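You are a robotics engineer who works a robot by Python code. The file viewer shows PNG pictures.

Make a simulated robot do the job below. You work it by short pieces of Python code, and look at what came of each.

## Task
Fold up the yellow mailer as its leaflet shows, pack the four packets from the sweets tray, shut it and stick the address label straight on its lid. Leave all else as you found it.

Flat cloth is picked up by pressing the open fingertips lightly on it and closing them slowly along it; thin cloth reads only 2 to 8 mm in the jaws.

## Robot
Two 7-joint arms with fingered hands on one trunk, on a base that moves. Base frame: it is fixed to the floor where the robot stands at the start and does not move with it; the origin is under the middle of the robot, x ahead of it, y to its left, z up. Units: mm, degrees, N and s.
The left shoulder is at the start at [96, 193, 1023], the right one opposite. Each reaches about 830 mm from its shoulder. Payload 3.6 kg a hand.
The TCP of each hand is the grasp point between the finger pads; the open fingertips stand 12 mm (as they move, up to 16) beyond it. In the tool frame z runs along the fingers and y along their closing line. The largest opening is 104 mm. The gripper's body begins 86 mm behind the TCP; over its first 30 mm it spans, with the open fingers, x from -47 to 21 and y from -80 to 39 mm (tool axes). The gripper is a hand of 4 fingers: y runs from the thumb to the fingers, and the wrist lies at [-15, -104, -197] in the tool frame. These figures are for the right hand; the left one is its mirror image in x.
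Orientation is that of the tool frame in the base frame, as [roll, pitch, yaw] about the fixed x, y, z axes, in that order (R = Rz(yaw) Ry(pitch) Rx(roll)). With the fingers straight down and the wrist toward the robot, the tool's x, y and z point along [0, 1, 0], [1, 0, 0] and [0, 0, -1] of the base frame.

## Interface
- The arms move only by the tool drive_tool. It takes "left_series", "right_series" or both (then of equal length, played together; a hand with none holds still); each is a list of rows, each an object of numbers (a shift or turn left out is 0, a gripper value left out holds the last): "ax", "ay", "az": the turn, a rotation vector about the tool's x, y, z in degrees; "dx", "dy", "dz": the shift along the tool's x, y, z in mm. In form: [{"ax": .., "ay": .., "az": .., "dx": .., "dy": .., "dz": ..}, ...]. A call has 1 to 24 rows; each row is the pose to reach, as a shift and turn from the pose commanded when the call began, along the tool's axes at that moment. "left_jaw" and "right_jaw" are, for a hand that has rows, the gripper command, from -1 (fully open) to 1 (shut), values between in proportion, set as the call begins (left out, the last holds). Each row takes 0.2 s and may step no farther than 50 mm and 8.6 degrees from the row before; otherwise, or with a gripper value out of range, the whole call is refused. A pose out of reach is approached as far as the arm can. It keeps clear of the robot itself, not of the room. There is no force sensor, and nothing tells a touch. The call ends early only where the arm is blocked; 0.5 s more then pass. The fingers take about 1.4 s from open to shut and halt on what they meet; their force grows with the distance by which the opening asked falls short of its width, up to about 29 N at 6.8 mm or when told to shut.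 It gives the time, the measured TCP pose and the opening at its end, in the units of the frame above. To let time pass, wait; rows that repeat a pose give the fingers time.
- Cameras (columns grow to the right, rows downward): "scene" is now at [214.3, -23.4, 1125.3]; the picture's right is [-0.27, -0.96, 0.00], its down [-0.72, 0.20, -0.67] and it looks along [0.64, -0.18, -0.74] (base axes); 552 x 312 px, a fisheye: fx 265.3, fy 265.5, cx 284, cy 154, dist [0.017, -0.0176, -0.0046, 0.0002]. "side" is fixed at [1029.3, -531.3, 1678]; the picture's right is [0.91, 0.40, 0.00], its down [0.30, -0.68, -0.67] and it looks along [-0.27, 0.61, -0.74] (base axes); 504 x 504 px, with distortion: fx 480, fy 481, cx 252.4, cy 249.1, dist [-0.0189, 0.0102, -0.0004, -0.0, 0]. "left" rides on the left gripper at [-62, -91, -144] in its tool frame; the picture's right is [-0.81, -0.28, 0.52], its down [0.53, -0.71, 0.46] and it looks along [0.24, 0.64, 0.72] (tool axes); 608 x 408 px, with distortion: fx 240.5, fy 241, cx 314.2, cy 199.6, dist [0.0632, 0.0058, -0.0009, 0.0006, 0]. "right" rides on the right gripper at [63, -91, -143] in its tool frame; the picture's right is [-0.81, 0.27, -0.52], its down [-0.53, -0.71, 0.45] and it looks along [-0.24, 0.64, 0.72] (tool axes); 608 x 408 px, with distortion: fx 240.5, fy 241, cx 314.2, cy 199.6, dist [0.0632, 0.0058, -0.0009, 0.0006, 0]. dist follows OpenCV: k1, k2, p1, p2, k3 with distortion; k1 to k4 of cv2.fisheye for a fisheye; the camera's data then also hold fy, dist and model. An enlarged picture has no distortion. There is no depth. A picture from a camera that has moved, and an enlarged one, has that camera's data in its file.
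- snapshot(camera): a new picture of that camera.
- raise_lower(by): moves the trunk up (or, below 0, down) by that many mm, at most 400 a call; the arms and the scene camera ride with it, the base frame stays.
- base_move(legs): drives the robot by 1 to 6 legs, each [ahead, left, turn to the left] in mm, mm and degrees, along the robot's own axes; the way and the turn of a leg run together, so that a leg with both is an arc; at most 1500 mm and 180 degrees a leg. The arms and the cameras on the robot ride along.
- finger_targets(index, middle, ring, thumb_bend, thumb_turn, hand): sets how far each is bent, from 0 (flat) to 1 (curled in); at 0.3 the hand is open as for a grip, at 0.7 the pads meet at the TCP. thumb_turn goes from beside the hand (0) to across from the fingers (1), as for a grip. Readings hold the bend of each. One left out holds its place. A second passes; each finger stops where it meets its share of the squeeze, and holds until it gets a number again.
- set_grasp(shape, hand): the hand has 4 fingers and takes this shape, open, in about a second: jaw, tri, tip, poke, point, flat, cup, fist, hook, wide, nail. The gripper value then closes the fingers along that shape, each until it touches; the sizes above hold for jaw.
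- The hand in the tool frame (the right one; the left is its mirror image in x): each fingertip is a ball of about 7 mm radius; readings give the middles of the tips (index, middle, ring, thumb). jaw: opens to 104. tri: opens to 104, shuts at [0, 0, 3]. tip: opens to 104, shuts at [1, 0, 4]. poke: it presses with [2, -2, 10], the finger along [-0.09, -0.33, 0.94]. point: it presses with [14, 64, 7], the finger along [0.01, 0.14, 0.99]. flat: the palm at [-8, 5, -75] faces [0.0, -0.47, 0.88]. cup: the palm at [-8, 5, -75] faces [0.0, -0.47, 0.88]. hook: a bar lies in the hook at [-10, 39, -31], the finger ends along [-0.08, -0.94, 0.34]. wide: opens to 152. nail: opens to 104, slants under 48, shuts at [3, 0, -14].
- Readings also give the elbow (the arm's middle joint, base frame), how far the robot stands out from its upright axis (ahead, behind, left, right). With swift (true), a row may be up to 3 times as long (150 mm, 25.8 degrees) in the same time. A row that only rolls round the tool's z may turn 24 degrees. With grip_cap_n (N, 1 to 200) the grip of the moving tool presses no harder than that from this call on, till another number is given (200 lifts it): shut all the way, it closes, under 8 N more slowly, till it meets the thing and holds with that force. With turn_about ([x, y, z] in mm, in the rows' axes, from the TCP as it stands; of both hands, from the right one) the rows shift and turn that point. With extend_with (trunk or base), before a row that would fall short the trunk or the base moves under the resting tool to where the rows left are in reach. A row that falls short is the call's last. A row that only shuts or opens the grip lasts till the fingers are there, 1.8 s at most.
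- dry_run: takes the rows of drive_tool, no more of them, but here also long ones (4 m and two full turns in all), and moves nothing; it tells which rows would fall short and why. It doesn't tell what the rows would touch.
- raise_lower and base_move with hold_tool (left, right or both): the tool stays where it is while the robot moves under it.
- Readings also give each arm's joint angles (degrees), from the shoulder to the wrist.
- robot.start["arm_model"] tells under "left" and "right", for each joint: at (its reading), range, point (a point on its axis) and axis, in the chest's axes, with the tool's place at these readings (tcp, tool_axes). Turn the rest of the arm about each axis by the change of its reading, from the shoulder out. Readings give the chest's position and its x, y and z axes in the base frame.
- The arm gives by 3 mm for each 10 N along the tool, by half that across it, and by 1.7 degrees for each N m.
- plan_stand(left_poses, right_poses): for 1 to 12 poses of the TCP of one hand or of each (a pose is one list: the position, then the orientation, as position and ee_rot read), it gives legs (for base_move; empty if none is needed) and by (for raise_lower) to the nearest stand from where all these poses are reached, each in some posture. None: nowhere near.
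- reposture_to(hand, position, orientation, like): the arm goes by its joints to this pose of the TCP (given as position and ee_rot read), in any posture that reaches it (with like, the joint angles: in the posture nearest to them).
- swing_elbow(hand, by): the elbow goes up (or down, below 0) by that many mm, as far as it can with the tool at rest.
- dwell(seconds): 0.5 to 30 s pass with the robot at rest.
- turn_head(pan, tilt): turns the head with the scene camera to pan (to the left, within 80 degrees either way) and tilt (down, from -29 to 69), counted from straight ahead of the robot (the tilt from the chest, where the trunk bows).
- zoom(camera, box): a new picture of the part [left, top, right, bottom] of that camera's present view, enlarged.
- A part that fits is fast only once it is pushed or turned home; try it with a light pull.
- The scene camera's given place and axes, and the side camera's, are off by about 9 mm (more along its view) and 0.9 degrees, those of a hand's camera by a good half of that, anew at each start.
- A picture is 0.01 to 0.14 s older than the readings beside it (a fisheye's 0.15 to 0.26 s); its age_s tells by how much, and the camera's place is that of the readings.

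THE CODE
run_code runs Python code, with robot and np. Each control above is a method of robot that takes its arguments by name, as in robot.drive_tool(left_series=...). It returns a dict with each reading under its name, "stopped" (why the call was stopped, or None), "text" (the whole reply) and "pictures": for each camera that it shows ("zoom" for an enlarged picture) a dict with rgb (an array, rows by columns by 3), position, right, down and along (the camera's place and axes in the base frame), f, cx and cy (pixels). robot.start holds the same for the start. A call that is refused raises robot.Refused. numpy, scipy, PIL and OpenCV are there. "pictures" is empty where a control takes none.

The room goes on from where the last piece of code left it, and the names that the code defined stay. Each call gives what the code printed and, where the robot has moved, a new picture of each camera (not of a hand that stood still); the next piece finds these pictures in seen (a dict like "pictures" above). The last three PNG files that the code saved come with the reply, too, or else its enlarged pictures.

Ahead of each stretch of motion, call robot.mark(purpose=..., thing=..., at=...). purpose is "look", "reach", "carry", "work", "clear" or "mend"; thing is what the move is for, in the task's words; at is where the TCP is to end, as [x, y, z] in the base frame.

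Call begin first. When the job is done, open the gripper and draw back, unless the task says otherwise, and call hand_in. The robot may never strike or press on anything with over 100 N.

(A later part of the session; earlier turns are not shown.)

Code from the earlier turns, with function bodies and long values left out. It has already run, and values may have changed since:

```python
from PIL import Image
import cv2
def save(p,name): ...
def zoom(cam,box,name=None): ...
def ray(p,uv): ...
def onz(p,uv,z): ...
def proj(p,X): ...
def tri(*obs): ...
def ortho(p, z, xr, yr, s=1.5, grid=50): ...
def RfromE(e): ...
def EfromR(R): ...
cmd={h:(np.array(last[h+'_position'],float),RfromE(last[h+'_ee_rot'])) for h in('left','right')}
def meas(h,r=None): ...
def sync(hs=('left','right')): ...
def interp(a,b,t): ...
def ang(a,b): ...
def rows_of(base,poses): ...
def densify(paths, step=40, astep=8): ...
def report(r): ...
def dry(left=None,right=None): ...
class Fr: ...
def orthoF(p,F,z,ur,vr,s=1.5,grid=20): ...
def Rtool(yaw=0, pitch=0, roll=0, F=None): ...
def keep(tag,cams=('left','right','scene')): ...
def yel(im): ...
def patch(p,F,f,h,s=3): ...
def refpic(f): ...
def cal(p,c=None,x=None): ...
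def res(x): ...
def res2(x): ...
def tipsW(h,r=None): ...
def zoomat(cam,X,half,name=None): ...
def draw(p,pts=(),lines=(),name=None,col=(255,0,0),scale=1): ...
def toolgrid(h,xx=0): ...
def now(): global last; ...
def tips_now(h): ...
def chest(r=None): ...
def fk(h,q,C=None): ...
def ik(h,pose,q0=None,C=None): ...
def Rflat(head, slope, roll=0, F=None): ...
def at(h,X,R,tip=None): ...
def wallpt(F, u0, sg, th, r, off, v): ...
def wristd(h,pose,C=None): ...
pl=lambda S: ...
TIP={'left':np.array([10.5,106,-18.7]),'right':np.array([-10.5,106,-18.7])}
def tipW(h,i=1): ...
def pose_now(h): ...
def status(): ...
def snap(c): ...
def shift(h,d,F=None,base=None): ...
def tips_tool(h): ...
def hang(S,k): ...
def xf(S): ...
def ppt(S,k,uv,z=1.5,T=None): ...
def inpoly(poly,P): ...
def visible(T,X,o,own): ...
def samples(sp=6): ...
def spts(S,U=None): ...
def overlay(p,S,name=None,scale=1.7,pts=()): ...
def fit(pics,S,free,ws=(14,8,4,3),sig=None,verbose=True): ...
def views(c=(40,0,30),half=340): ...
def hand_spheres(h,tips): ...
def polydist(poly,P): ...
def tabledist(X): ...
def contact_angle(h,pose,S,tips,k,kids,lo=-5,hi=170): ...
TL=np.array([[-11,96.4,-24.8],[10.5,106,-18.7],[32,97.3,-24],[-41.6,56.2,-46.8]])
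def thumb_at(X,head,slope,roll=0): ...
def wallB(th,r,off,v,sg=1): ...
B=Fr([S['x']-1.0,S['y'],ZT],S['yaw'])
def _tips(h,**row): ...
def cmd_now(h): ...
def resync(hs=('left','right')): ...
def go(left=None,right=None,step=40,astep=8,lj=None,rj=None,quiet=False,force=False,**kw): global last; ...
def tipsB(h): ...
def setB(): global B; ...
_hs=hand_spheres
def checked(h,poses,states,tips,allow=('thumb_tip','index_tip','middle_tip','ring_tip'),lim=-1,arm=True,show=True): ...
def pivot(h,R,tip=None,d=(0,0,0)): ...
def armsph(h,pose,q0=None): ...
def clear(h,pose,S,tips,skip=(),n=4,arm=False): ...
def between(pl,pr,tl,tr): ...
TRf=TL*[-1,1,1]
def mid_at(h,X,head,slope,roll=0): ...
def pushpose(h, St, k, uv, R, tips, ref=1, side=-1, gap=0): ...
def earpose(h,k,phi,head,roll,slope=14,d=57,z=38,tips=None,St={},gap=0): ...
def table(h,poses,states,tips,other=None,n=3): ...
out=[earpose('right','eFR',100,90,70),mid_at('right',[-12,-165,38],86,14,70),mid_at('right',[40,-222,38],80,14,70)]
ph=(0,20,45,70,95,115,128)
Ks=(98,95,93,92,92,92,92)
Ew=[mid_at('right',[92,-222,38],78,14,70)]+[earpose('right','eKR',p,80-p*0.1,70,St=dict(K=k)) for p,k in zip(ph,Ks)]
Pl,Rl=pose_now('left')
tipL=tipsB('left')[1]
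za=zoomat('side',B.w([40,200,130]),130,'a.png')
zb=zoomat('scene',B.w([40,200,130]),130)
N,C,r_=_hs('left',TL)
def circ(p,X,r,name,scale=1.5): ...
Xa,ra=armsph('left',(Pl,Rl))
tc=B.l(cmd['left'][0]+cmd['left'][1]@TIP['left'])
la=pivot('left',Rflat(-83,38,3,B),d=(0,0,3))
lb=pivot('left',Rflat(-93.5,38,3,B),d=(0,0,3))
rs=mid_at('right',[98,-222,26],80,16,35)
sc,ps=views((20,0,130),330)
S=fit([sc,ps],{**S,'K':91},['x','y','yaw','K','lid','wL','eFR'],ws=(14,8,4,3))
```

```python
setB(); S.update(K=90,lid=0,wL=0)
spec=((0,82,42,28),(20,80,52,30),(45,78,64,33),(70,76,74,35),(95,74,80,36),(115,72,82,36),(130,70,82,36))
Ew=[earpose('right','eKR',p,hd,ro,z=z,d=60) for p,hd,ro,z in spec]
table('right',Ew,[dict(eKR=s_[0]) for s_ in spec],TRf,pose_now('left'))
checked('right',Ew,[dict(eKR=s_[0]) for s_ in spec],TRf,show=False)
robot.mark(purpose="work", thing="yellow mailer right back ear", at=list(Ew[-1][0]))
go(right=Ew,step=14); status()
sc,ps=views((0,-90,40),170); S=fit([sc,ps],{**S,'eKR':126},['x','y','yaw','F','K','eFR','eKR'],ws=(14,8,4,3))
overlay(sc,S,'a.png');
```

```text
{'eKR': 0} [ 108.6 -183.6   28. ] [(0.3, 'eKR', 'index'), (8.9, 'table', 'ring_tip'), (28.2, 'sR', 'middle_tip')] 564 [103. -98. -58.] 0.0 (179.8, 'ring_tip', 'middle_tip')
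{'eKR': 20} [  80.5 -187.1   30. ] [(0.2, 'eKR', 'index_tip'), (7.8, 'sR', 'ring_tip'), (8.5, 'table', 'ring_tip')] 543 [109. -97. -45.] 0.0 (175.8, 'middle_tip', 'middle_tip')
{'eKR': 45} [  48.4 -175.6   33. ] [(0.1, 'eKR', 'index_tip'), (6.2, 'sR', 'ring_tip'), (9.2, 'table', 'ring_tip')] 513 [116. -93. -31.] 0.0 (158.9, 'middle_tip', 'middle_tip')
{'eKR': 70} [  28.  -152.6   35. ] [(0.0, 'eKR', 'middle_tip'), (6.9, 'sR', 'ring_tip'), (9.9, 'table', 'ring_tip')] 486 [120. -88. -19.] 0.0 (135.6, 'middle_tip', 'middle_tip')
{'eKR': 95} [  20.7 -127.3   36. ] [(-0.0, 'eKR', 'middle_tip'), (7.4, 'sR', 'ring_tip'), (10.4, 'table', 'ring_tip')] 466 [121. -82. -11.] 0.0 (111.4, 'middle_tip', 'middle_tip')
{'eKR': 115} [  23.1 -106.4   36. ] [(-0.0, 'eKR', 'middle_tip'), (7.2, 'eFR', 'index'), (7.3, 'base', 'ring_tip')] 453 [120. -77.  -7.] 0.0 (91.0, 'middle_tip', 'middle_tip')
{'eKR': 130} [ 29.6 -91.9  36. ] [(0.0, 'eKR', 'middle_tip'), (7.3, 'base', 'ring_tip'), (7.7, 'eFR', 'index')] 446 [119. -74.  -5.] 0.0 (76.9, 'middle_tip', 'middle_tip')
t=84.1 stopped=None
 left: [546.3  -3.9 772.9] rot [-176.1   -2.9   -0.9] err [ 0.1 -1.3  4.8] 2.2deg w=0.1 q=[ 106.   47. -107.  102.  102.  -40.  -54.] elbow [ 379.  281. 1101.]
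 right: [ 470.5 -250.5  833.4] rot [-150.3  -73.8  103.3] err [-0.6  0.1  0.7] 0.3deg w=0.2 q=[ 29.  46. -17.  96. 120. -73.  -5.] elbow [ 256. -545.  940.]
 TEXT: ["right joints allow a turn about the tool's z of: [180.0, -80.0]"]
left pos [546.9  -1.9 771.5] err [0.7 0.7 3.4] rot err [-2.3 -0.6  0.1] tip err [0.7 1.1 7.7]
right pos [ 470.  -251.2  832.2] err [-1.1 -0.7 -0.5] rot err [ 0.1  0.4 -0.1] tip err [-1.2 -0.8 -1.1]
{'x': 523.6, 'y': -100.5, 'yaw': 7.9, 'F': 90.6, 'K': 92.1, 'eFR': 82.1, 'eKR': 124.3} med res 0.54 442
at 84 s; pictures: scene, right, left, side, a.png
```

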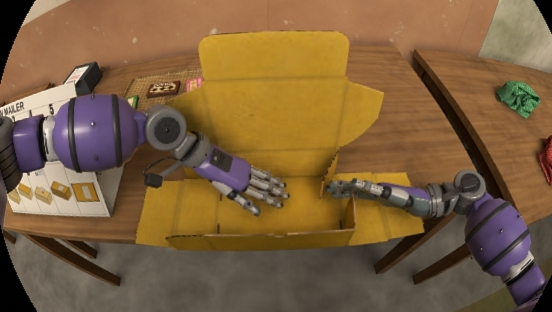

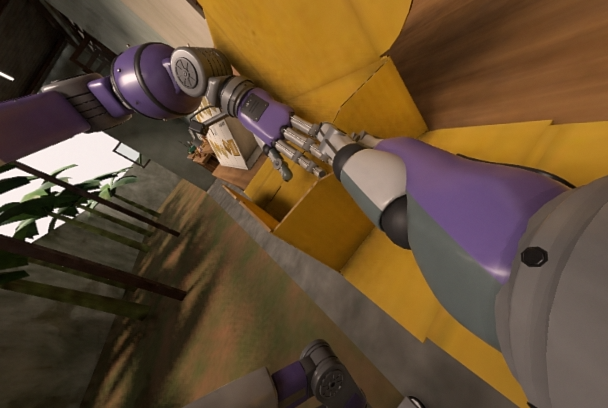

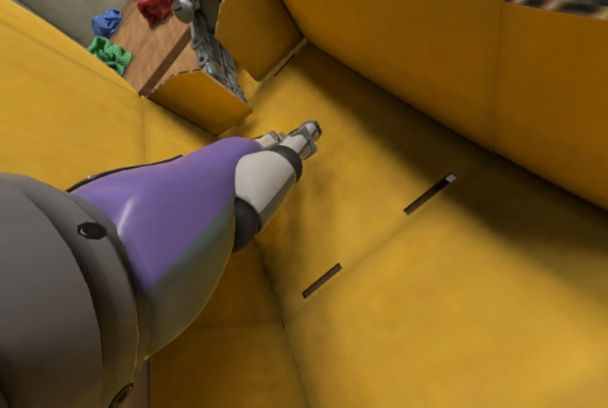

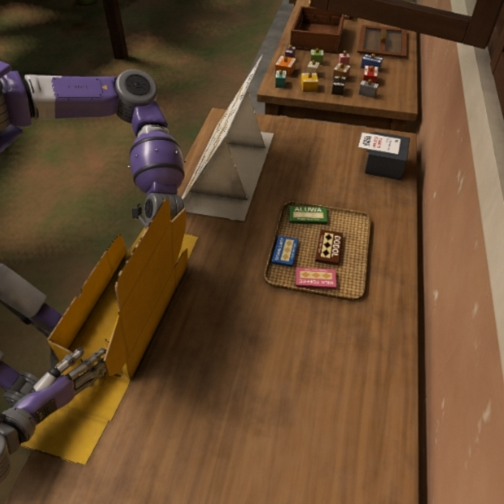

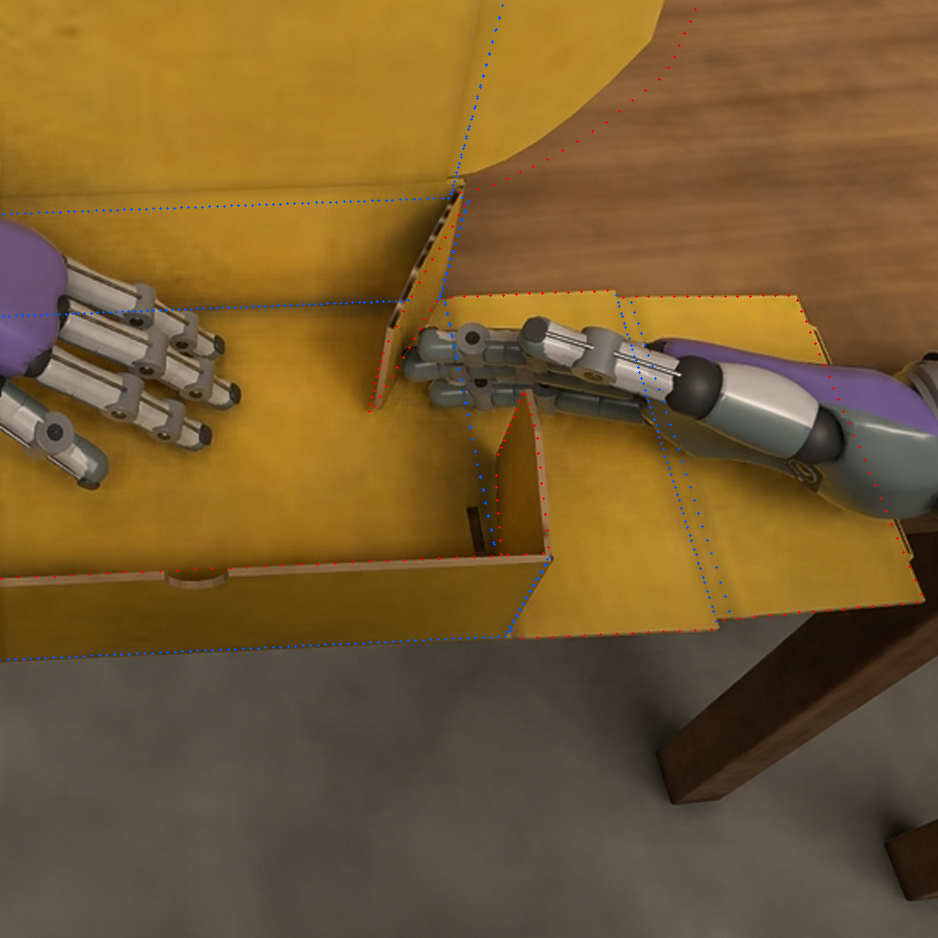

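```python
s2_,p2_=views((20,0,130),330)
S=fit([sc,ps,s2_,p2_],{**S,'K':86},['x','y','yaw','K','lid','wL','eKR','eFR','F'],ws=(14,8,4,3)); setB()
overlay(sc,S,'a.png');overlay(s2_,S,'b.png'); print(tipsB('right'),tipsB('left')); print(clear('right',pose_now('right'),S,tips_tool('right')))
```

```text
{'x': 523.8, 'y': -100.6, 'yaw': 7.9, 'K': 84.4, 'lid': -0.7, 'wL': -2.0, 'eKR': 123.4, 'eFR': 82.4, 'F': 90.6} med res 0.49 1575
[[  19.1 -104.8   58.9]
 [  23.3 -102.3   34.9]
 [  20.4 -115.    15.9]
 [  -2.3 -137.2   97. ]] [[  8.9  -0.3  12.1]
 [ 30.4 -13.4   8.7]
 [ 53.2  -8.3  13.6]
 [-15.8  42.4  35.3]]
[(3.8, 'eFR', 'index'), (5.4, 'base', 'ring_tip'), (6.7, 'eKR', 'middle_tip'), (8.4, 'table', 'ring_tip')]
at 84 s; pictures: scene, side, a.png, b.png
```

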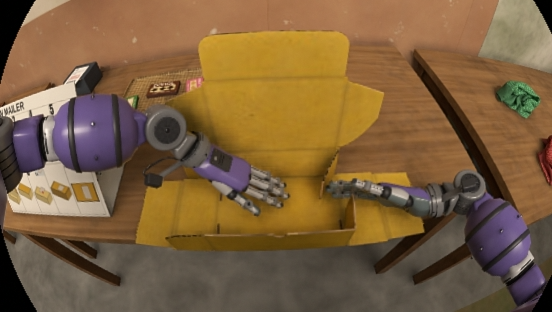

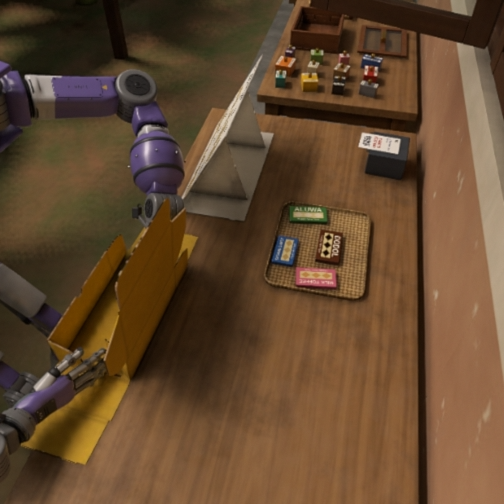

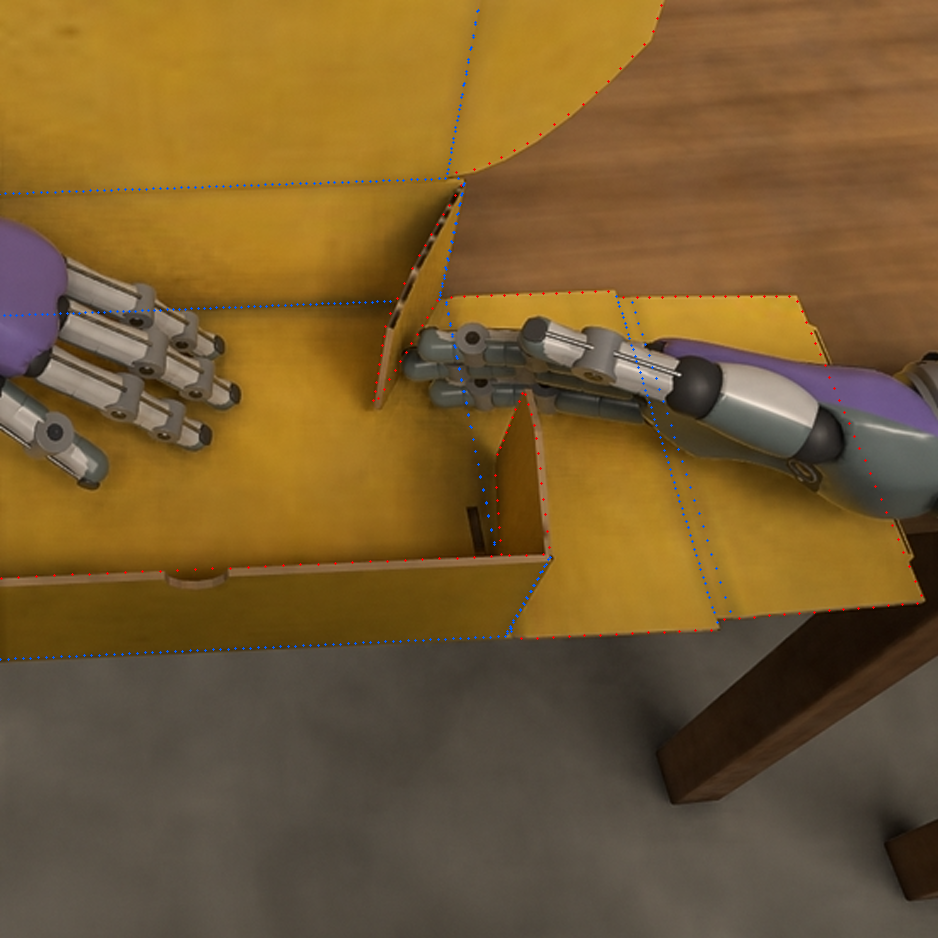

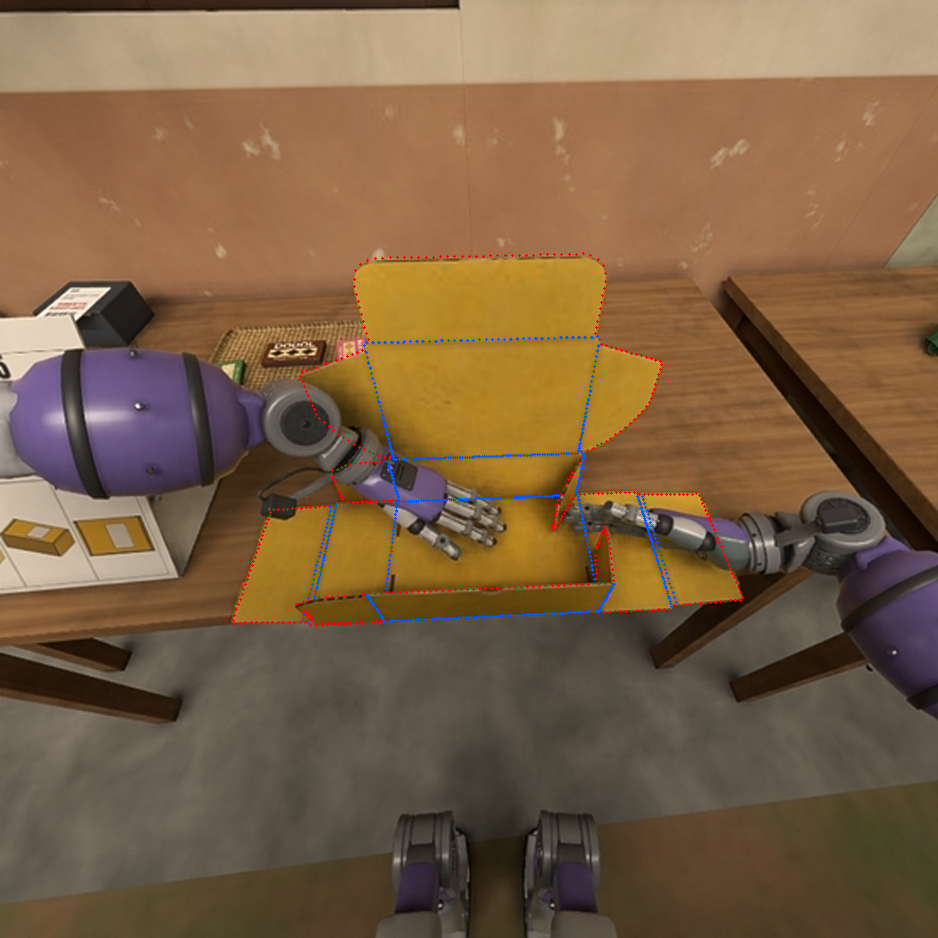

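```python
n_=-xf(S)['eKR'][0][:,2]
p1=(cmd['right'][0]-n_*6*np.array([1,1,0]),cmd['right'][1])
go(right=[p1,p1],step=6,quiet=True)
sc,ps=views((0,-90,40),170); S=fit([sc,ps],S,['x','y','yaw','eKR'],ws=(8,4,3)); setB()
out=[mid_at('right',[22,-125,38],70,14,80),mid_at('right',[22,-175,48],74,14,70),mid_at('right',[15,-195,110],84,24,30),mid_at('right',[10,-120,150],90,32,0)]
table('right',out,[dict(eKR=95)]+[dict(eKR=85)]*3,TRf)
robot.mark(purpose="clear", thing="yellow mailer right back ear", at=list(out[-1][0]))
checked('right',out,[dict(eKR=95)]+[dict(eKR=85)]*3,TRf,show=False)
go(right=out,step=[14,25,40,40])
r=robot.set_grasp(shape='jaw',hand='right'); last=r
sc,ps=views((0,-60,40),200); S=fit([sc,ps],{**S,'eKR':85},['x','y','yaw','eKR','eFR','K'],ws=(14,8,4,3)); setB()
overlay(sc,S,'a.png');
```

```text
{'x': 524.1, 'y': -100.9, 'yaw': 7.8, 'eKR': 126.0} med res 0.48 541
{'eKR': 95} [  22. -125.   38.] [(-2.2, 'eKR', 'middle_tip'), (9.4, 'sR', 'ring_tip'), (10.7, 'eFR', 'index')] 465 [121. -80. -10.] 0.0 
{'eKR': 85} [  22. -175.   48.] [(20.3, 'sR', 'ring_tip'), (23.3, 'table', 'ring_tip'), (24.0, 'pR', 'ring')] 491 [121. -90. -23.] 0.0 
{'eKR': 85} [  15. -195.  110.] [(64.4, 'eKR', 'middle_tip'), (68.9, 'eFR', 'middle_tip'), (69.9, 'wR', 'ring_tip')] 455 [108. -95. -46.] 0.0 
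{'eKR': 85} [  10. -120.  150.] [(57.0, 'wR', 'ring_tip'), (57.6, 'lid', 'ring_tip'), (62.5, 'eKR', 'ring_tip')] 391 [ 95. -94. -54.] 0.0 
t=89.0 stopped=None
 left: [545.3  -4.6 773.8] rot [-176.3   -3.    -1. ] err [-0.9 -2.   5.7] 2.4deg w=0.1 q=[ 106.   47. -107.  102.  102.  -40.  -54.] elbow [ 379.  281. 1101.]
 right: [ 554.7 -327.9  910.3] rot [ 180.    0. -172.] err [ 0.4 -3.1  2. ] 0.2deg w=0.2 q=[ 57.  52. -18. 110.  95. -95. -54.] elbow [ 350. -561.  998.]
 TEXT: ["right joints allow a turn about the tool's z of: [120.0, -150.0]"]
{'x': 523.9, 'y': -101.0, 'yaw': 7.8, 'eKR': 85.9, 'eFR': 81.9, 'K': 84.4} med res 0.5 726
at 90 s; pictures: scene, right, side, a.png
```

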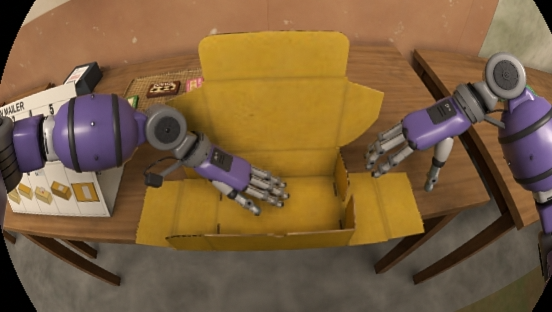

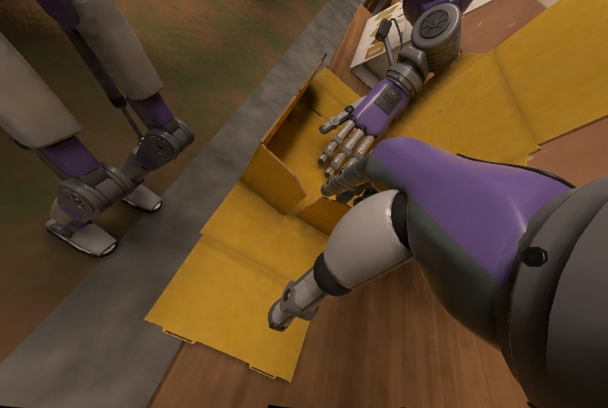

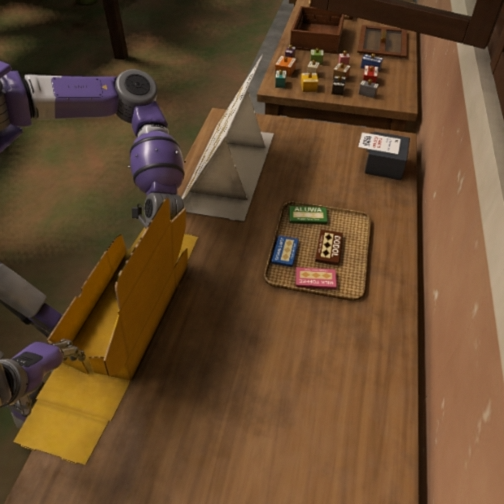

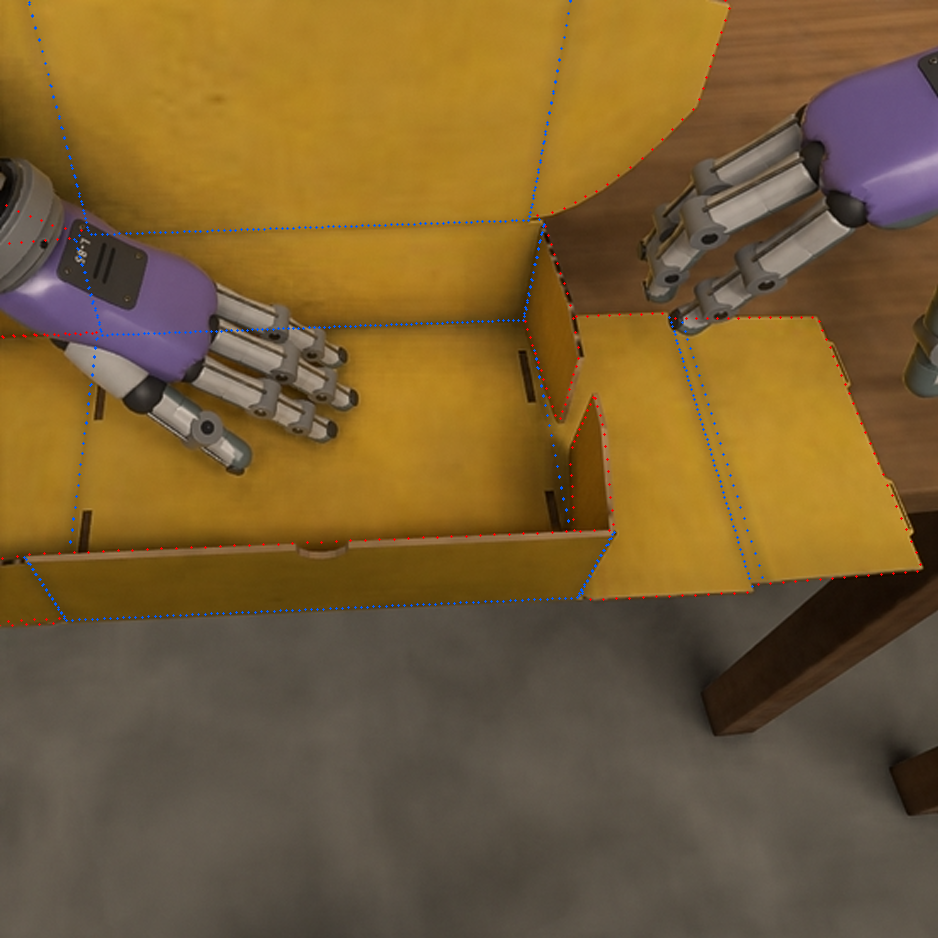

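```python
_hs0=hand_spheres
def _hs(h,tips):
    N,C,r=_hs0(h,tips); k=np.where(N=='wrist')[0]; C[k]=C[k[1]]; r[k]=46
    return N,C,r
def TJ(h,w=104):
    t=(104-w)/104; o=np.array([[6,59,3],[-11,59,4],[-28,60,0],[0,-60,2.]]); c=np.array([[6,7,4],[-11,7,4],[-27,8,0],[0,-8,3.]])
    T=o*(1-t)+c*t; T[:,2]+=4*t*(1-t)*np.array([3.5,3.5,3.5,2]); return T*([1,1,1] if h=='right' else [-1,1,1])
def tcp_at(X,head,pitch=0,roll=0): return (B.w(X),Rtool(head,pitch,roll,B))
S1=dict(K=91,lid=0,wL=0)
Rw=[tcp_at([8,-120,135],90),tcp_at([10,-48,105],90),tcp_at([10,-42,30],90),tcp_at([10,-42,8],90)]
table('right',Rw,[S1]*4,TJ('right'),n=4)
spec=((0,-44,-72,46),(20,-46,-74,50),(45,-48,-76,56),(70,-50,-78,59),(95,-52,-78,60),(115,-54,-78,60),(131,-56,-78,60))
Ew=[earpose('left','eKL',p,hd,ro,slope=18,z=36,d=d,St=S1) for p,hd,ro,d in spec]
table('left',Ew,[dict(S1,eKL=s_[0]) for s_ in spec],TL,n=5)
Lw=[mid_at('left',[28,0,26],-84,34,0),mid_at('left',[20,110,85],-62,26,-25),mid_at('left',[62,222,55],-42,20,-60),mid_at('left',[118,205,38],-42,18,-72)]
table('left',Lw,[S1]*4,TL,n=4)
```

```text
{'K': 91, 'lid': 0, 'wL': 0} [ 19. -61. 131.] [(26.1, 'lid', 'palm'), (26.3, 'wR', 'palm'), (30.8, 'tuck', 'palm'), (57.5, 'K', 'ring_tip')] 373 [ 84. -94. -39.] 0.0 
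{'K': 91, 'lid': 0, 'wL': 0} [ 21.  11. 101.] [(16.7, 'tuck', 'flange'), (18.0, 'lid', 'flange'), (19.5, 'wR', 'flange'), (26.2, 'eKR', 'thumb_tip')] 380 [ 74. -91. -35.] 0.0 
{'K': 91, 'lid': 0, 'wL': 0} [21. 17. 26.] [(6.6, 'wR', 'wrist'), (13.1, 'lid', 'wrist'), (15.5, 'base', 'middle_tip'), (16.6, 'eKR', 'thumb_tip')] 404 [ 68. -83. -43.] 0.0 
{'K': 91, 'lid': 0, 'wL': 0} [21. 17.  4.] [(-6.5, 'base', 'middle_tip'), (-3.5, 'table', 'middle_tip'), (7.0, 'wR', 'wrist'), (13.4, 'lid', 'wrist')] 413 [ 67. -81. -46.] 0.0 
{'K': 91, 'lid': 0, 'wL': 0, 'eKL': 0} [126.4 169.6  36.8] [(-0.1, 'eKL', 'index'), (13.0, 'table', 'ring_tip'), (16.6, 'wL', 'thumb_tip'), (23.9, 'sL', 'ring'), (25.3, 'pL', 'ring')] 431 [164. -30. -34.] 0.0 
{'K': 91, 'lid': 0, 'wL': 0, 'eKL': 20} [ 87.3 179.2  36.1] [(0.1, 'eKL', 'index'), (9.1, 'sL', 'ring_tip'), (12.1, 'table', 'ring_tip'), (13.8, 'pL', 'ring'), (16.3, 'iL', 'ring')] 418 [164. -33. -35.] 0.0 
{'K': 91, 'lid': 0, 'wL': 0, 'eKL': 45} [ 50.8 172.9  35.5] [(0.1, 'eKL', 'index_tip'), (8.3, 'sL', 'ring_tip'), (11.3, 'table', 'ring_tip'), (15.3, 'pL', 'ring'), (17.9, 'iL', 'ring')] 401 [164. -34. -37.] 0.0 
{'K': 91, 'lid': 0, 'wL': 0, 'eKL': 70} [ 28.9 153.7  35.1] [(0.0, 'eKL', 'index_tip'), (7.7, 'sL', 'ring_tip'), (10.7, 'table', 'ring_tip'), (22.0, 'pL', 'ring'), (25.0, 'iL', 'ring')] 387 [164. -33. -37.] 0.0 
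{'K': 91, 'lid': 0, 'wL': 0, 'eKL': 95} [ 20.2 127.3  34.9] [(0.0, 'eKL', 'middle_tip'), (7.6, 'sL', 'ring_tip'), (10.6, 'table', 'ring_tip'), (14.1, 'base', 'ring_tip'), (24.8, 'eFL', 'palm')] 377 [159. -30. -33.] 0.0 
{'K': 91, 'lid': 0, 'wL': 0, 'eKL': 115} [ 22.5 106.4  35. ] [(0.0, 'eKL', 'middle_tip'), (7.6, 'base', 'ring_tip'), (8.2, 'sL', 'ring_tip'), (10.6, 'table', 'ring_tip'), (19.2, 'eFL', 'palm')] 377 [152. -30. -27.] 0.0 
{'K': 91, 'lid': 0, 'wL': 0, 'eKL': 131} [29.5 91.  35.1] [(0.0, 'eKL', 'middle_tip'), (7.7, 'base', 'ring_tip'), (10.7, 'table', 'ring_tip'), (13.3, 'sL', 'ring'), (21.4, 'eFL', 'palm')] 382 [147. -32. -22.] 0.0 
{'K': 91, 'lid': 0, 'wL': 0} [28. -0. 26.] [(15.5, 'base', 'middle_tip'), (18.5, 'table', 'middle_tip'), (20.4, 'wL', 'wrist'), (23.3, 'K', 'ring_tip')] 381 [ 90. -35. -31.] 0.0 
{'K': 91, 'lid': 0, 'wL': 0} [ 20. 110.  85.] [(39.9, 'eKL', 'ring_tip'), (40.4, 'K', 'ring_tip'), (40.6, 'wL', 'ring_tip'), (42.3, 'lid', 'ring_tip')] 324 [107. -29. -21.] 0.0 
{'K': 91, 'lid': 0, 'wL': 0} [ 62. 222.  55.] [(20.0, 'eKL', 'middle_tip'), (30.4, 'iL', 'ring_tip'), (33.4, 'table', 'ring_tip'), (36.9, 'pL', 'ring_tip')] 387 [164. -25. -44.] 9.6 
{'K': 91, 'lid': 0, 'wL': 0} [118. 205.  38.] [(14.2, 'table', 'ring_tip'), (15.2, 'eKL', 'index'), (22.6, 'iL', 'ring'), (26.0, 'pL', 'ring')] 433 [164. -33. -34.] 0.1
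at 90 s; pictures: none, as the robot has not moved
```

```python
Lw=[mid_at('left',[28,0,26],-84,34,0),mid_at('left',[20,110,80],-64,26,-22),mid_at('left',[55,232,52],-46,20,-50),mid_at('left',[100,218,40],-44,18,-62),mid_at('left',[122,192,38],-44,18,-66)]
Rw=[tcp_at([6,-195,135],90),tcp_at([8,-110,125],90),tcp_at([10,-48,100],90),tcp_at([10,-42,24],90),tcp_at([10,-42,8],90)]
D=densify({'left':Lw,'right':Rw},[20,45,45,30,6],8)
print([clear('left',p_,{**S,**S1},TL,n=1)[0] for p_ in D['left']]); print([clear('right',p_,{**S,**S1},TJ('right'),n=1)[0] for p_ in D['right']])
print([between(a,b,TL,TJ('right'))[0] for a,b in zip(D['left'],D['right'])])
Ew=[earpose('left','eKL',p,hd,ro+6,slope=18,z=36,d=d,St=S1) for p,hd,ro,d in spec]
dry(left=Lw+Ew); dry(right=Rw);
```

```text
[(-3.2, 'wL', 'wrist'), (15.5, 'base', 'middle_tip'), (24.7, 'K', 'ring_tip'), (26.7, 'K', 'ring_tip'), (29.6, 'K', 'ring_tip'), (33.6, 'K', 'ring_tip'), (38.7, 'eKL', 'ring_tip'), (31.7, 'eKL', 'ring_tip'), (26.1, 'eKL', 'ring_tip'), (22.0, 'eKL', 'ring_tip'), (21.6, 'eKL', 'middle_tip'), (29.4, 'iL', 'ring_tip'), (20.8, 'eKL', 'middle_tip'), (10.8, 'eKL', 'index_tip'), (8.4, 'eKL', 'index_tip'), (7.8, 'eKL', 'index_tip'), (8.5, 'eKL', 'index'), (7.5, 'eKL', 'index'), (8.2, 'eKL', 'index'), (7.3, 'eKL', 'index'), (7.8, 'eKL', 'index')]
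[(35.6, 'wR', 'palm'), (31.5, 'wR', 'palm'), (30.1, 'wR', 'palm'), (28.7, 'wR', 'palm'), (27.3, 'wR', 'palm'), (26.6, 'lid', 'palm'), (26.3, 'lid', 'palm'), (25.9, 'lid', 'palm'), (23.6, 'wR', 'flange'), (21.9, 'wR', 'flange'), (19.2, 'lid', 'flange'), (16.8, 'tuck', 'flange'), (12.7, 'eKR', 'thumb_tip'), (9.7, 'wR', 'wrist'), (6.7, 'wR', 'wrist'), (6.8, 'base', 'middle_tip'), (4.2, 'base', 'middle_tip'), (1.5, 'base', 'middle_tip'), (-1.2, 'base', 'middle_tip'), (-3.8, 'base', 'middle_tip'), (-6.5, 'base', 'middle_tip')]
[170.7, 157.2, 150.6, 145.7, 143.1, 143.3, 145.5, 153.2, 163.0, 174.3, 186.6, 199.6, 193.0, 189.2, 188.0, 185.3, 182.8, 180.4, 178.2, 176.1, 174.0]
every row is in reach
left fingertips at the last pose, as now bent (base frame): [[534.0, -8.0, 836.0], [541.0, -5.0, 812.0], [536.0, 10.0, 795.0], [502.0, 10.0, 876.0]]
every row is in reach
right fingertips at the last pose, as now bent (base frame): [[525.0, -84.0, 782.0], [542.0, -77.0, 781.0], [558.0, -74.0, 786.0], [542.0, -195.0, 781.0]]
at 90 s; pictures: scene, side
```

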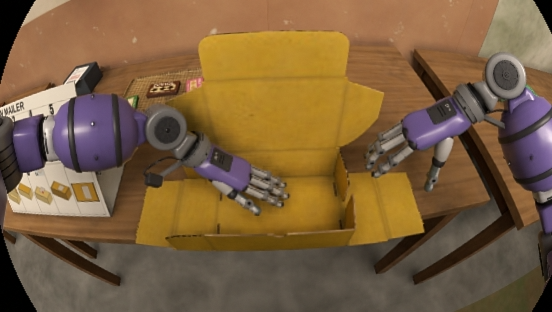

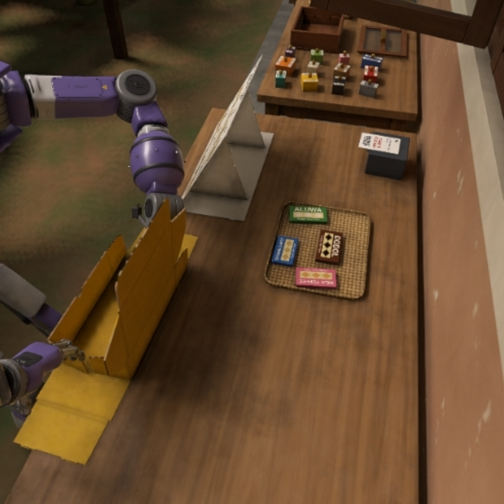

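```python
Lw=[pivot('left',Rflat(-85,36,1,B),d=(0,0,5)),mid_at('left',[28,0,30],-82,33,0),mid_at('left',[20,110,80],-64,26,-22),mid_at('left',[55,236,52],-46,20,-50),mid_at('left',[100,224,40],-44,18,-62),mid_at('left',[122,197,38],-44,18,-66)]
Rw=[tcp_at([5,-205,137],90),tcp_at([6,-185,135],90),tcp_at([8,-110,125],90),tcp_at([10,-46,104],90),tcp_at([10,-42,24],90),tcp_at([10,-42,8],90)]
robot.mark(purpose="reach", thing="yellow mailer left back ear", at=list(Lw[-1][0]))
go(left=Lw,right=Rw,step=[20,25,45,45,30,7]); status(); print(tipsB('right'),tipsB('left'))
sc,ps=views((20,0,110),300); S=fit([sc,ps],{**S,**S1},['x','y','yaw','K','lid','F','eKR','eFR','eKL'],ws=(14,8,4,3)); setB()
overlay(sc,S,'a.png');
```

```text
t=96.3 stopped=None
 left: [509.1 102.4 820.2] rot [-173.8   60.1   88.1] err [-1.4 -0.4 -0.8] 0.3deg w=0.1 q=[ 20.  45.   1.  98. 106. -60.  -3.] elbow [148. 274. 941.]
 right: [ 540.9 -141.5  791.7] rot [ 178.6    0.3 -171.9] err [ 1.4 -0.3  6.7] 1.5deg w=98.3 q=[ 58.  30. -41. 106.  70. -79. -46.] elbow [ 377. -456.  927.]
 TEXT: ["left joints allow a turn about the tool's z of: [90.0, -190.0]", "right joints allow a turn about the tool's z of: [160.0, -160.0]"]
left pos [509.2 102.1 818.8] err [-1.3 -0.6 -2.2] rot err [ 0.3 -0.1 -0.1] tip err [-1.3 -0.7 -1.9]
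right pos [ 541.9 -142.2  792.7] err [ 2.4 -0.9  7.7] rot err [1.4 0.  0.3] tip err [ 1.8 -1.5 10.4]
[[   5.3   15.4   14.2]
 [  21.6   16.3   13.3]
 [  38.8   17.    17.3]
 [  11.9 -103.5   13.3]] [[111.8 192.8  59.1]
 [120.5 196.8  36.1]
 [115.9 214.7  20.2]
 [ 76.4 207.6  97. ]]
{'x': 523.0, 'y': -99.5, 'yaw': 7.8, 'K': 83.2, 'lid': 1.9, 'F': 90.8, 'eKR': 83.4, 'eFR': 81.1, 'eKL': -1.3} med res 0.49 951
at 96 s; pictures: scene, right, left, side, a.png
```

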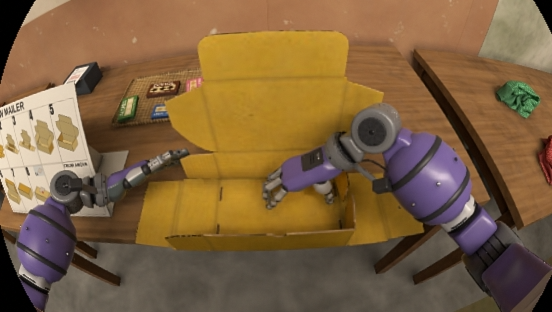

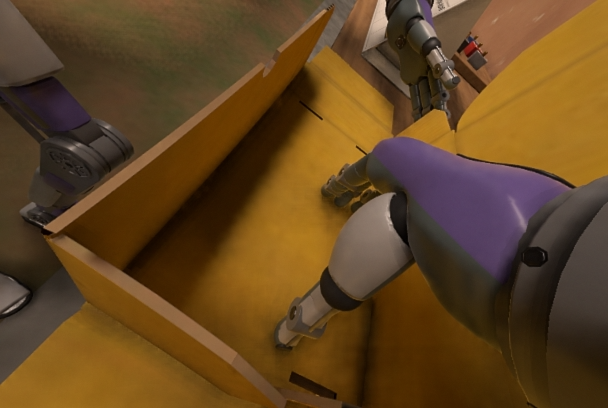

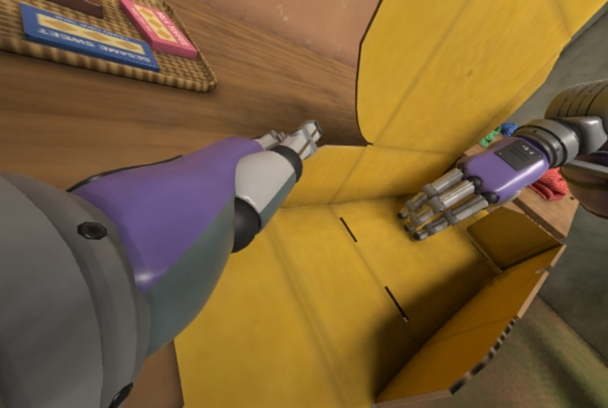

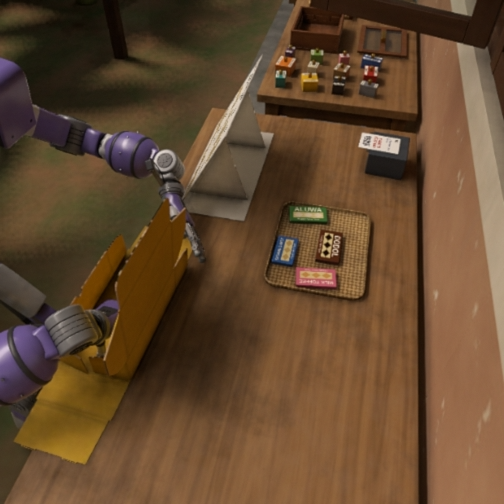

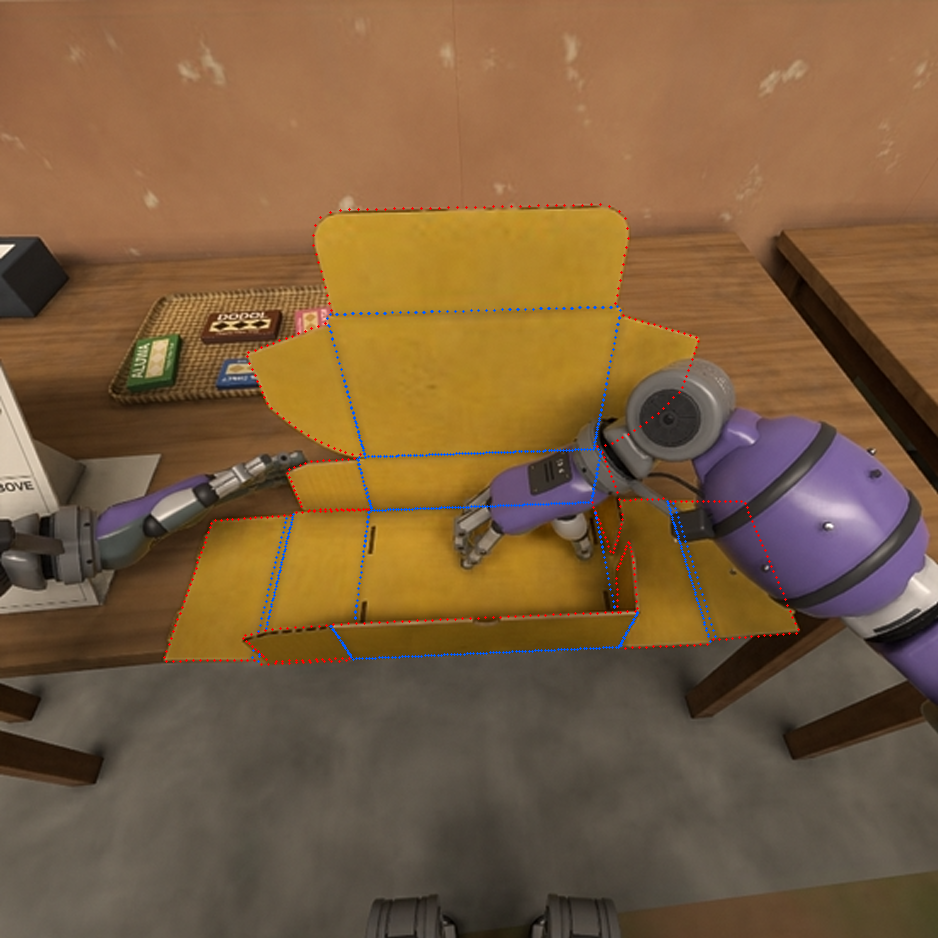

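```python
S.update(lid=0,K=84,eKL=0)
spec=((0,-44,-66,46,84),(20,-46,-68,50,86),(45,-48,-70,56,88),(70,-50,-72,59,88),(95,-52,-74,60,88),(115,-54,-74,60,87),(129,-56,-74,60,87))
Ew=[earpose('left','eKL',p,hd,ro,slope=18,z=36,d=d,St=dict(K=k),gap=2) for p,hd,ro,d,k in spec]
sts=[dict(eKL=s_[0],K=s_[4]) for s_ in spec]
checked('left',Ew,sts,TL); print(between(Ew[-1],pose_now('right'),TL,TJ('right')))
robot.mark(purpose="work", thing="yellow mailer left back ear", at=list(Ew[-1][0]))
go(left=Ew,step=14); status()
sc,ps=views((0,60,40),190); pr=snap('right'); S=fit([sc,ps],{**S,'eKL':126,'K':87},['x','y','yaw','F','K','eKL'],ws=(14,8,4,3))
overlay(sc,S,'a.png');
```

```text
{'eKL': 0, 'K': 84} [(0.7, 'eKL', 'index'), (6.8, 'table', 'ring_tip'), (14.6, 'leaflet', 'wrist'), (19.6, 'wL', 'thumb_tip')] 443
{'eKL': 20, 'K': 86} [(1.9, 'eKL', 'index'), (10.6, 'sL', 'ring_tip'), (11.7, 'table', 'ring_tip'), (13.1, 'pL', 'ring')] 423
{'eKL': 45, 'K': 88} [(1.8, 'eKL', 'index_tip'), (10.3, 'sL', 'ring_tip'), (13.3, 'table', 'ring_tip'), (15.5, 'pL', 'ring')] 402
{'eKL': 70, 'K': 88} [(2.2, 'eKL', 'index_tip'), (10.9, 'sL', 'ring_tip'), (13.9, 'table', 'ring_tip'), (23.3, 'pL', 'ring')] 387
{'eKL': 95, 'K': 88} [(2.0, 'eKL', 'middle_tip'), (11.1, 'sL', 'ring_tip'), (14.1, 'table', 'ring_tip'), (18.6, 'base', 'ring_tip')] 375
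{'eKL': 115, 'K': 87} [(2.0, 'eKL', 'middle_tip'), (12.0, 'base', 'ring_tip'), (12.1, 'sL', 'ring_tip'), (15.0, 'table', 'ring_tip')] 374
{'eKL': 129, 'K': 87} [(2.0, 'eKL', 'middle_tip'), (11.7, 'base', 'ring_tip'), (14.7, 'table', 'ring_tip'), (16.1, 'sL', 'ring')] 379
(60.9, 'middle_tip', 'middle')
t=101.0 stopped=None
 left: [432.9  11.4 828.5] rot [-162.6   66.1   88.8] err [-0.2  2.5 -2.7] 0.2deg w=0.1 q=[ 11.  43.  -3. 113. 105. -60.   3.] elbow [113. 259. 936.]
 right: [ 540.7 -141.4  791.7] rot [ 178.7    0.3 -171.9] err [ 1.2 -0.2  6.7] 1.4deg w=94.5 q=[ 58.  30. -42. 106.  70. -79. -46.] elbow [ 377. -455.  928.]
 TEXT: ["left joints allow a turn about the tool's z of: [160.0, -200.0]"]
left pos [431.5   9.6 830.2] err [-1.6  0.7 -0.9] rot err [ 0.2 -0.1  0.2] tip err [-1.5  1.1 -0.7]
right pos [ 541.8 -142.   793.1] err [ 2.3 -0.8  8.1] rot err [ 1.4 -0.   0.3] tip err [ 1.8 -1.3 10.8]
{'x': 523.5, 'y': -99.4, 'yaw': 7.8, 'F': 90.5, 'K': 90.3, 'eKL': 128.0} med res 0.52 600
at 102 s; pictures: scene, right, left, side, a.png
```

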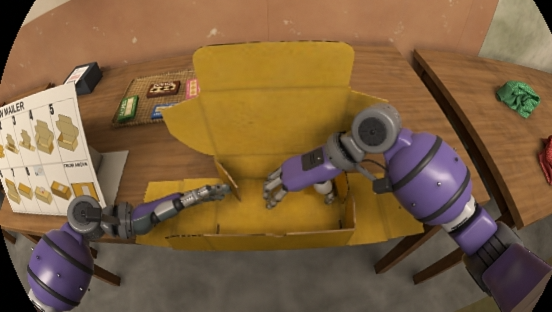

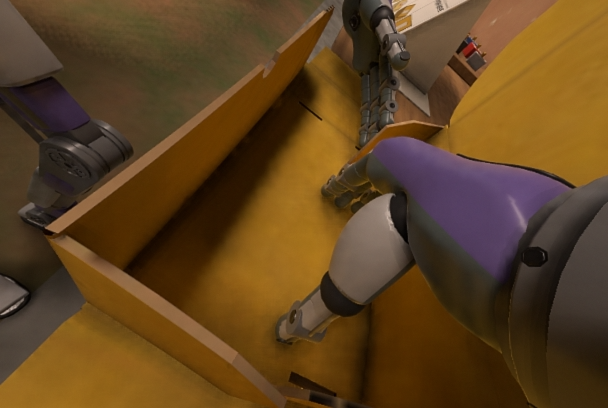

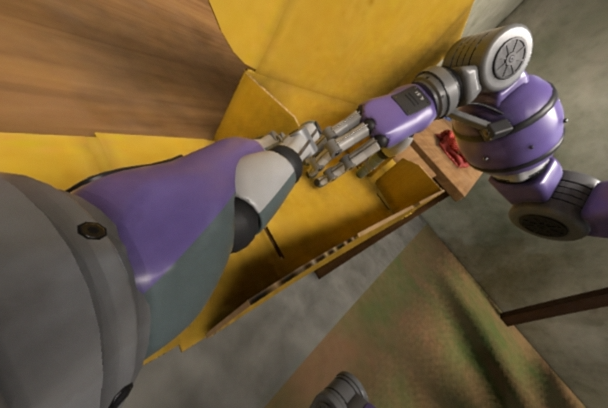

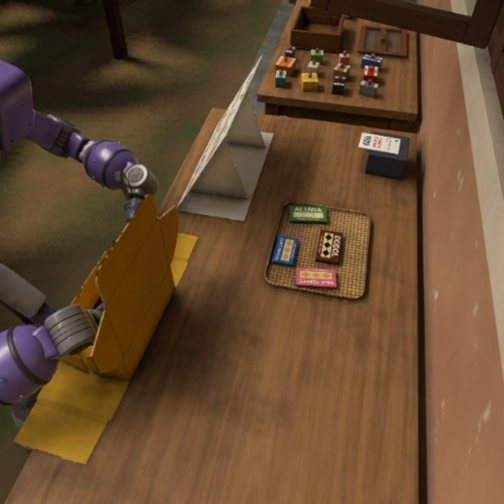

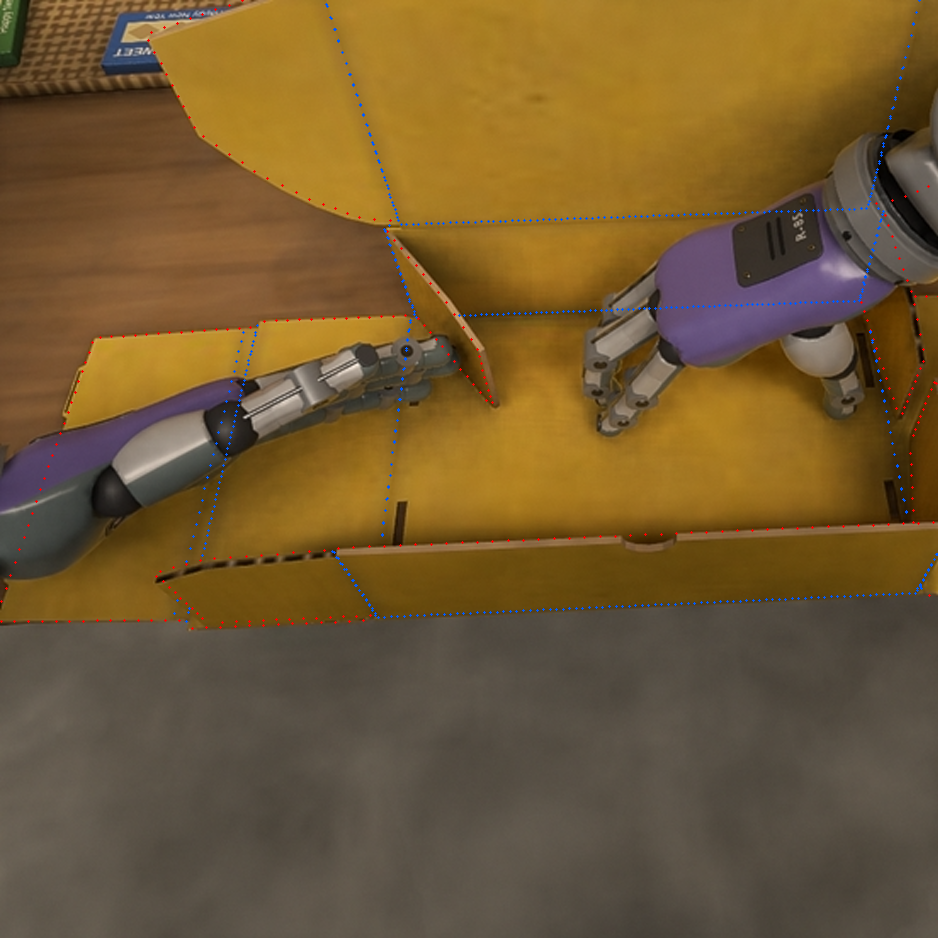

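```python
setB(); S.update(K=90)
out=[earpose('left','eKL',98,-54,-74,slope=18,z=36,d=60,gap=2),mid_at('left',[5,170,38],-52,17,-74),mid_at('left',[-58,222,38],-48,16,-72),mid_at('left',[-108,214,38],-44,15,-70),mid_at('left',[-108,184,38],-44,15,-70)]
checked('left',out,[dict(eKL=97)]+[dict(eKL=85)]*4,TL)
spec=((0,-44),(25,-50),(50,-57),(75,-64),(100,-71),(115,-75),(129,-78))
Ew=[earpose('left','eFL',p,hd,-70,slope=15,z=36,d=59,gap=1.5) for p,hd in spec]
checked('left',Ew,[dict(eKL=85,eFL=s_[0]) for s_ in spec],TL)
robot.mark(purpose="reach", thing="yellow mailer left front ear", at=list(out[-1][0]))
go(left=out,step=[14,25,40,35,25],quiet=True)
robot.mark(purpose="work", thing="yellow mailer left front ear", at=list(Ew[-1][0]))
go(left=Ew,step=14)
sc,ps=views((0,60,40),190); S=fit([sc,ps],{**S,'eKL':86,'eFL':126},['x','y','yaw','F','K','eKL','eFL'],ws=(14,8,4,3))
overlay(sc,S,'a.png');
```

```text
{'eKL': 97} [(1.0, 'eKL', 'middle_tip'), (9.0, 'sL', 'ring_tip'), (12.0, 'table', 'ring_tip'), (15.0, 'base', 'ring_tip')] 381
{'eKL': 85} [(10.7, 'sL', 'ring_tip'), (13.7, 'table', 'ring_tip'), (18.1, 'pL', 'ring'), (20.2, 'iL', 'ring')] 388
{'eKL': 85} [(10.6, 'iL', 'ring_tip'), (14.0, 'table', 'ring_tip'), (17.3, 'eFL', 'index_tip'), (19.5, 'pL', 'ring_tip')] 381
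{'eKL': 85} [(21.7, 'eFL', 'middle_tip'), (31.8, 'iL', 'ring_tip'), (32.6, 'sL', 'ring_tip'), (33.3, 'pL', 'ring_tip')] 355
{'eKL': 85} [(18.0, 'eFL', 'middle_tip'), (27.9, 'sL', 'ring_tip'), (32.8, 'pL', 'ring_tip'), (35.0, 'iL', 'ring_tip')] 337
{'eKL': 85, 'eFL': 0} [(1.5, 'eFL', 'middle_tip'), (14.1, 'sL', 'ring_tip'), (19.6, 'pL', 'ring_tip'), (23.0, 'iL', 'ring_tip')] 341
{'eKL': 85, 'eFL': 25} [(1.5, 'eFL', 'middle_tip'), (8.4, 'sL', 'ring_tip'), (11.9, 'pL', 'ring'), (13.5, 'iL', 'ring')] 363
{'eKL': 85, 'eFL': 50} [(1.5, 'eFL', 'middle_tip'), (8.2, 'sL', 'ring_tip'), (11.2, 'table', 'ring_tip'), (15.1, 'pL', 'ring')] 386
{'eKL': 85, 'eFL': 75} [(1.5, 'eFL', 'middle_tip'), (8.1, 'sL', 'ring_tip'), (11.1, 'table', 'ring_tip'), (20.0, 'pL', 'ring')] 405
{'eKL': 85, 'eFL': 100} [(1.5, 'eFL', 'middle_tip'), (8.0, 'sL', 'ring_tip'), (11.0, 'table', 'ring_tip'), (12.8, 'base', 'ring_tip')] 418
{'eKL': 85, 'eFL': 115} [(1.6, 'eFL', 'index_tip'), (8.0, 'base', 'ring_tip'), (8.1, 'sL', 'ring_tip'), (11.0, 'table', 'ring_tip')] 423
{'eKL': 85, 'eFL': 129} [(1.4, 'eFL', 'index_tip'), (8.1, 'base', 'ring_tip'), (11.1, 'table', 'ring_tip'), (11.4, 'sL', 'ring')] 425
t=107.9 stopped=None
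 left: [390.1  45.5 819.9] rot [-174.4   65.3   54.6] err [1.2 1.2 1. ] 0.3deg w=96.1 q=[ 20.  46.  -7. 101. 113. -82. -16.] elbow [151. 271. 940.]
 right: [ 540.7 -141.2  791.9] rot [ 178.6    0.3 -171.9] err [1.2 0.  6.9] 1.5deg w=94.9 q=[ 58.  30. -42. 105.  70. -79. -46.] elbow [ 379. -452.  928.]
 TEXT: ["left joints allow a turn about the tool's z of: [90.0, -220.0]"]
{'x': 523.5, 'y': -99.3, 'yaw': 7.8, 'F': 91.0, 'K': 90.0, 'eKL': 93.6, 'eFL': 124.6} med res 0.55 610
at 108 s; pictures: scene, left, side, a.png
```

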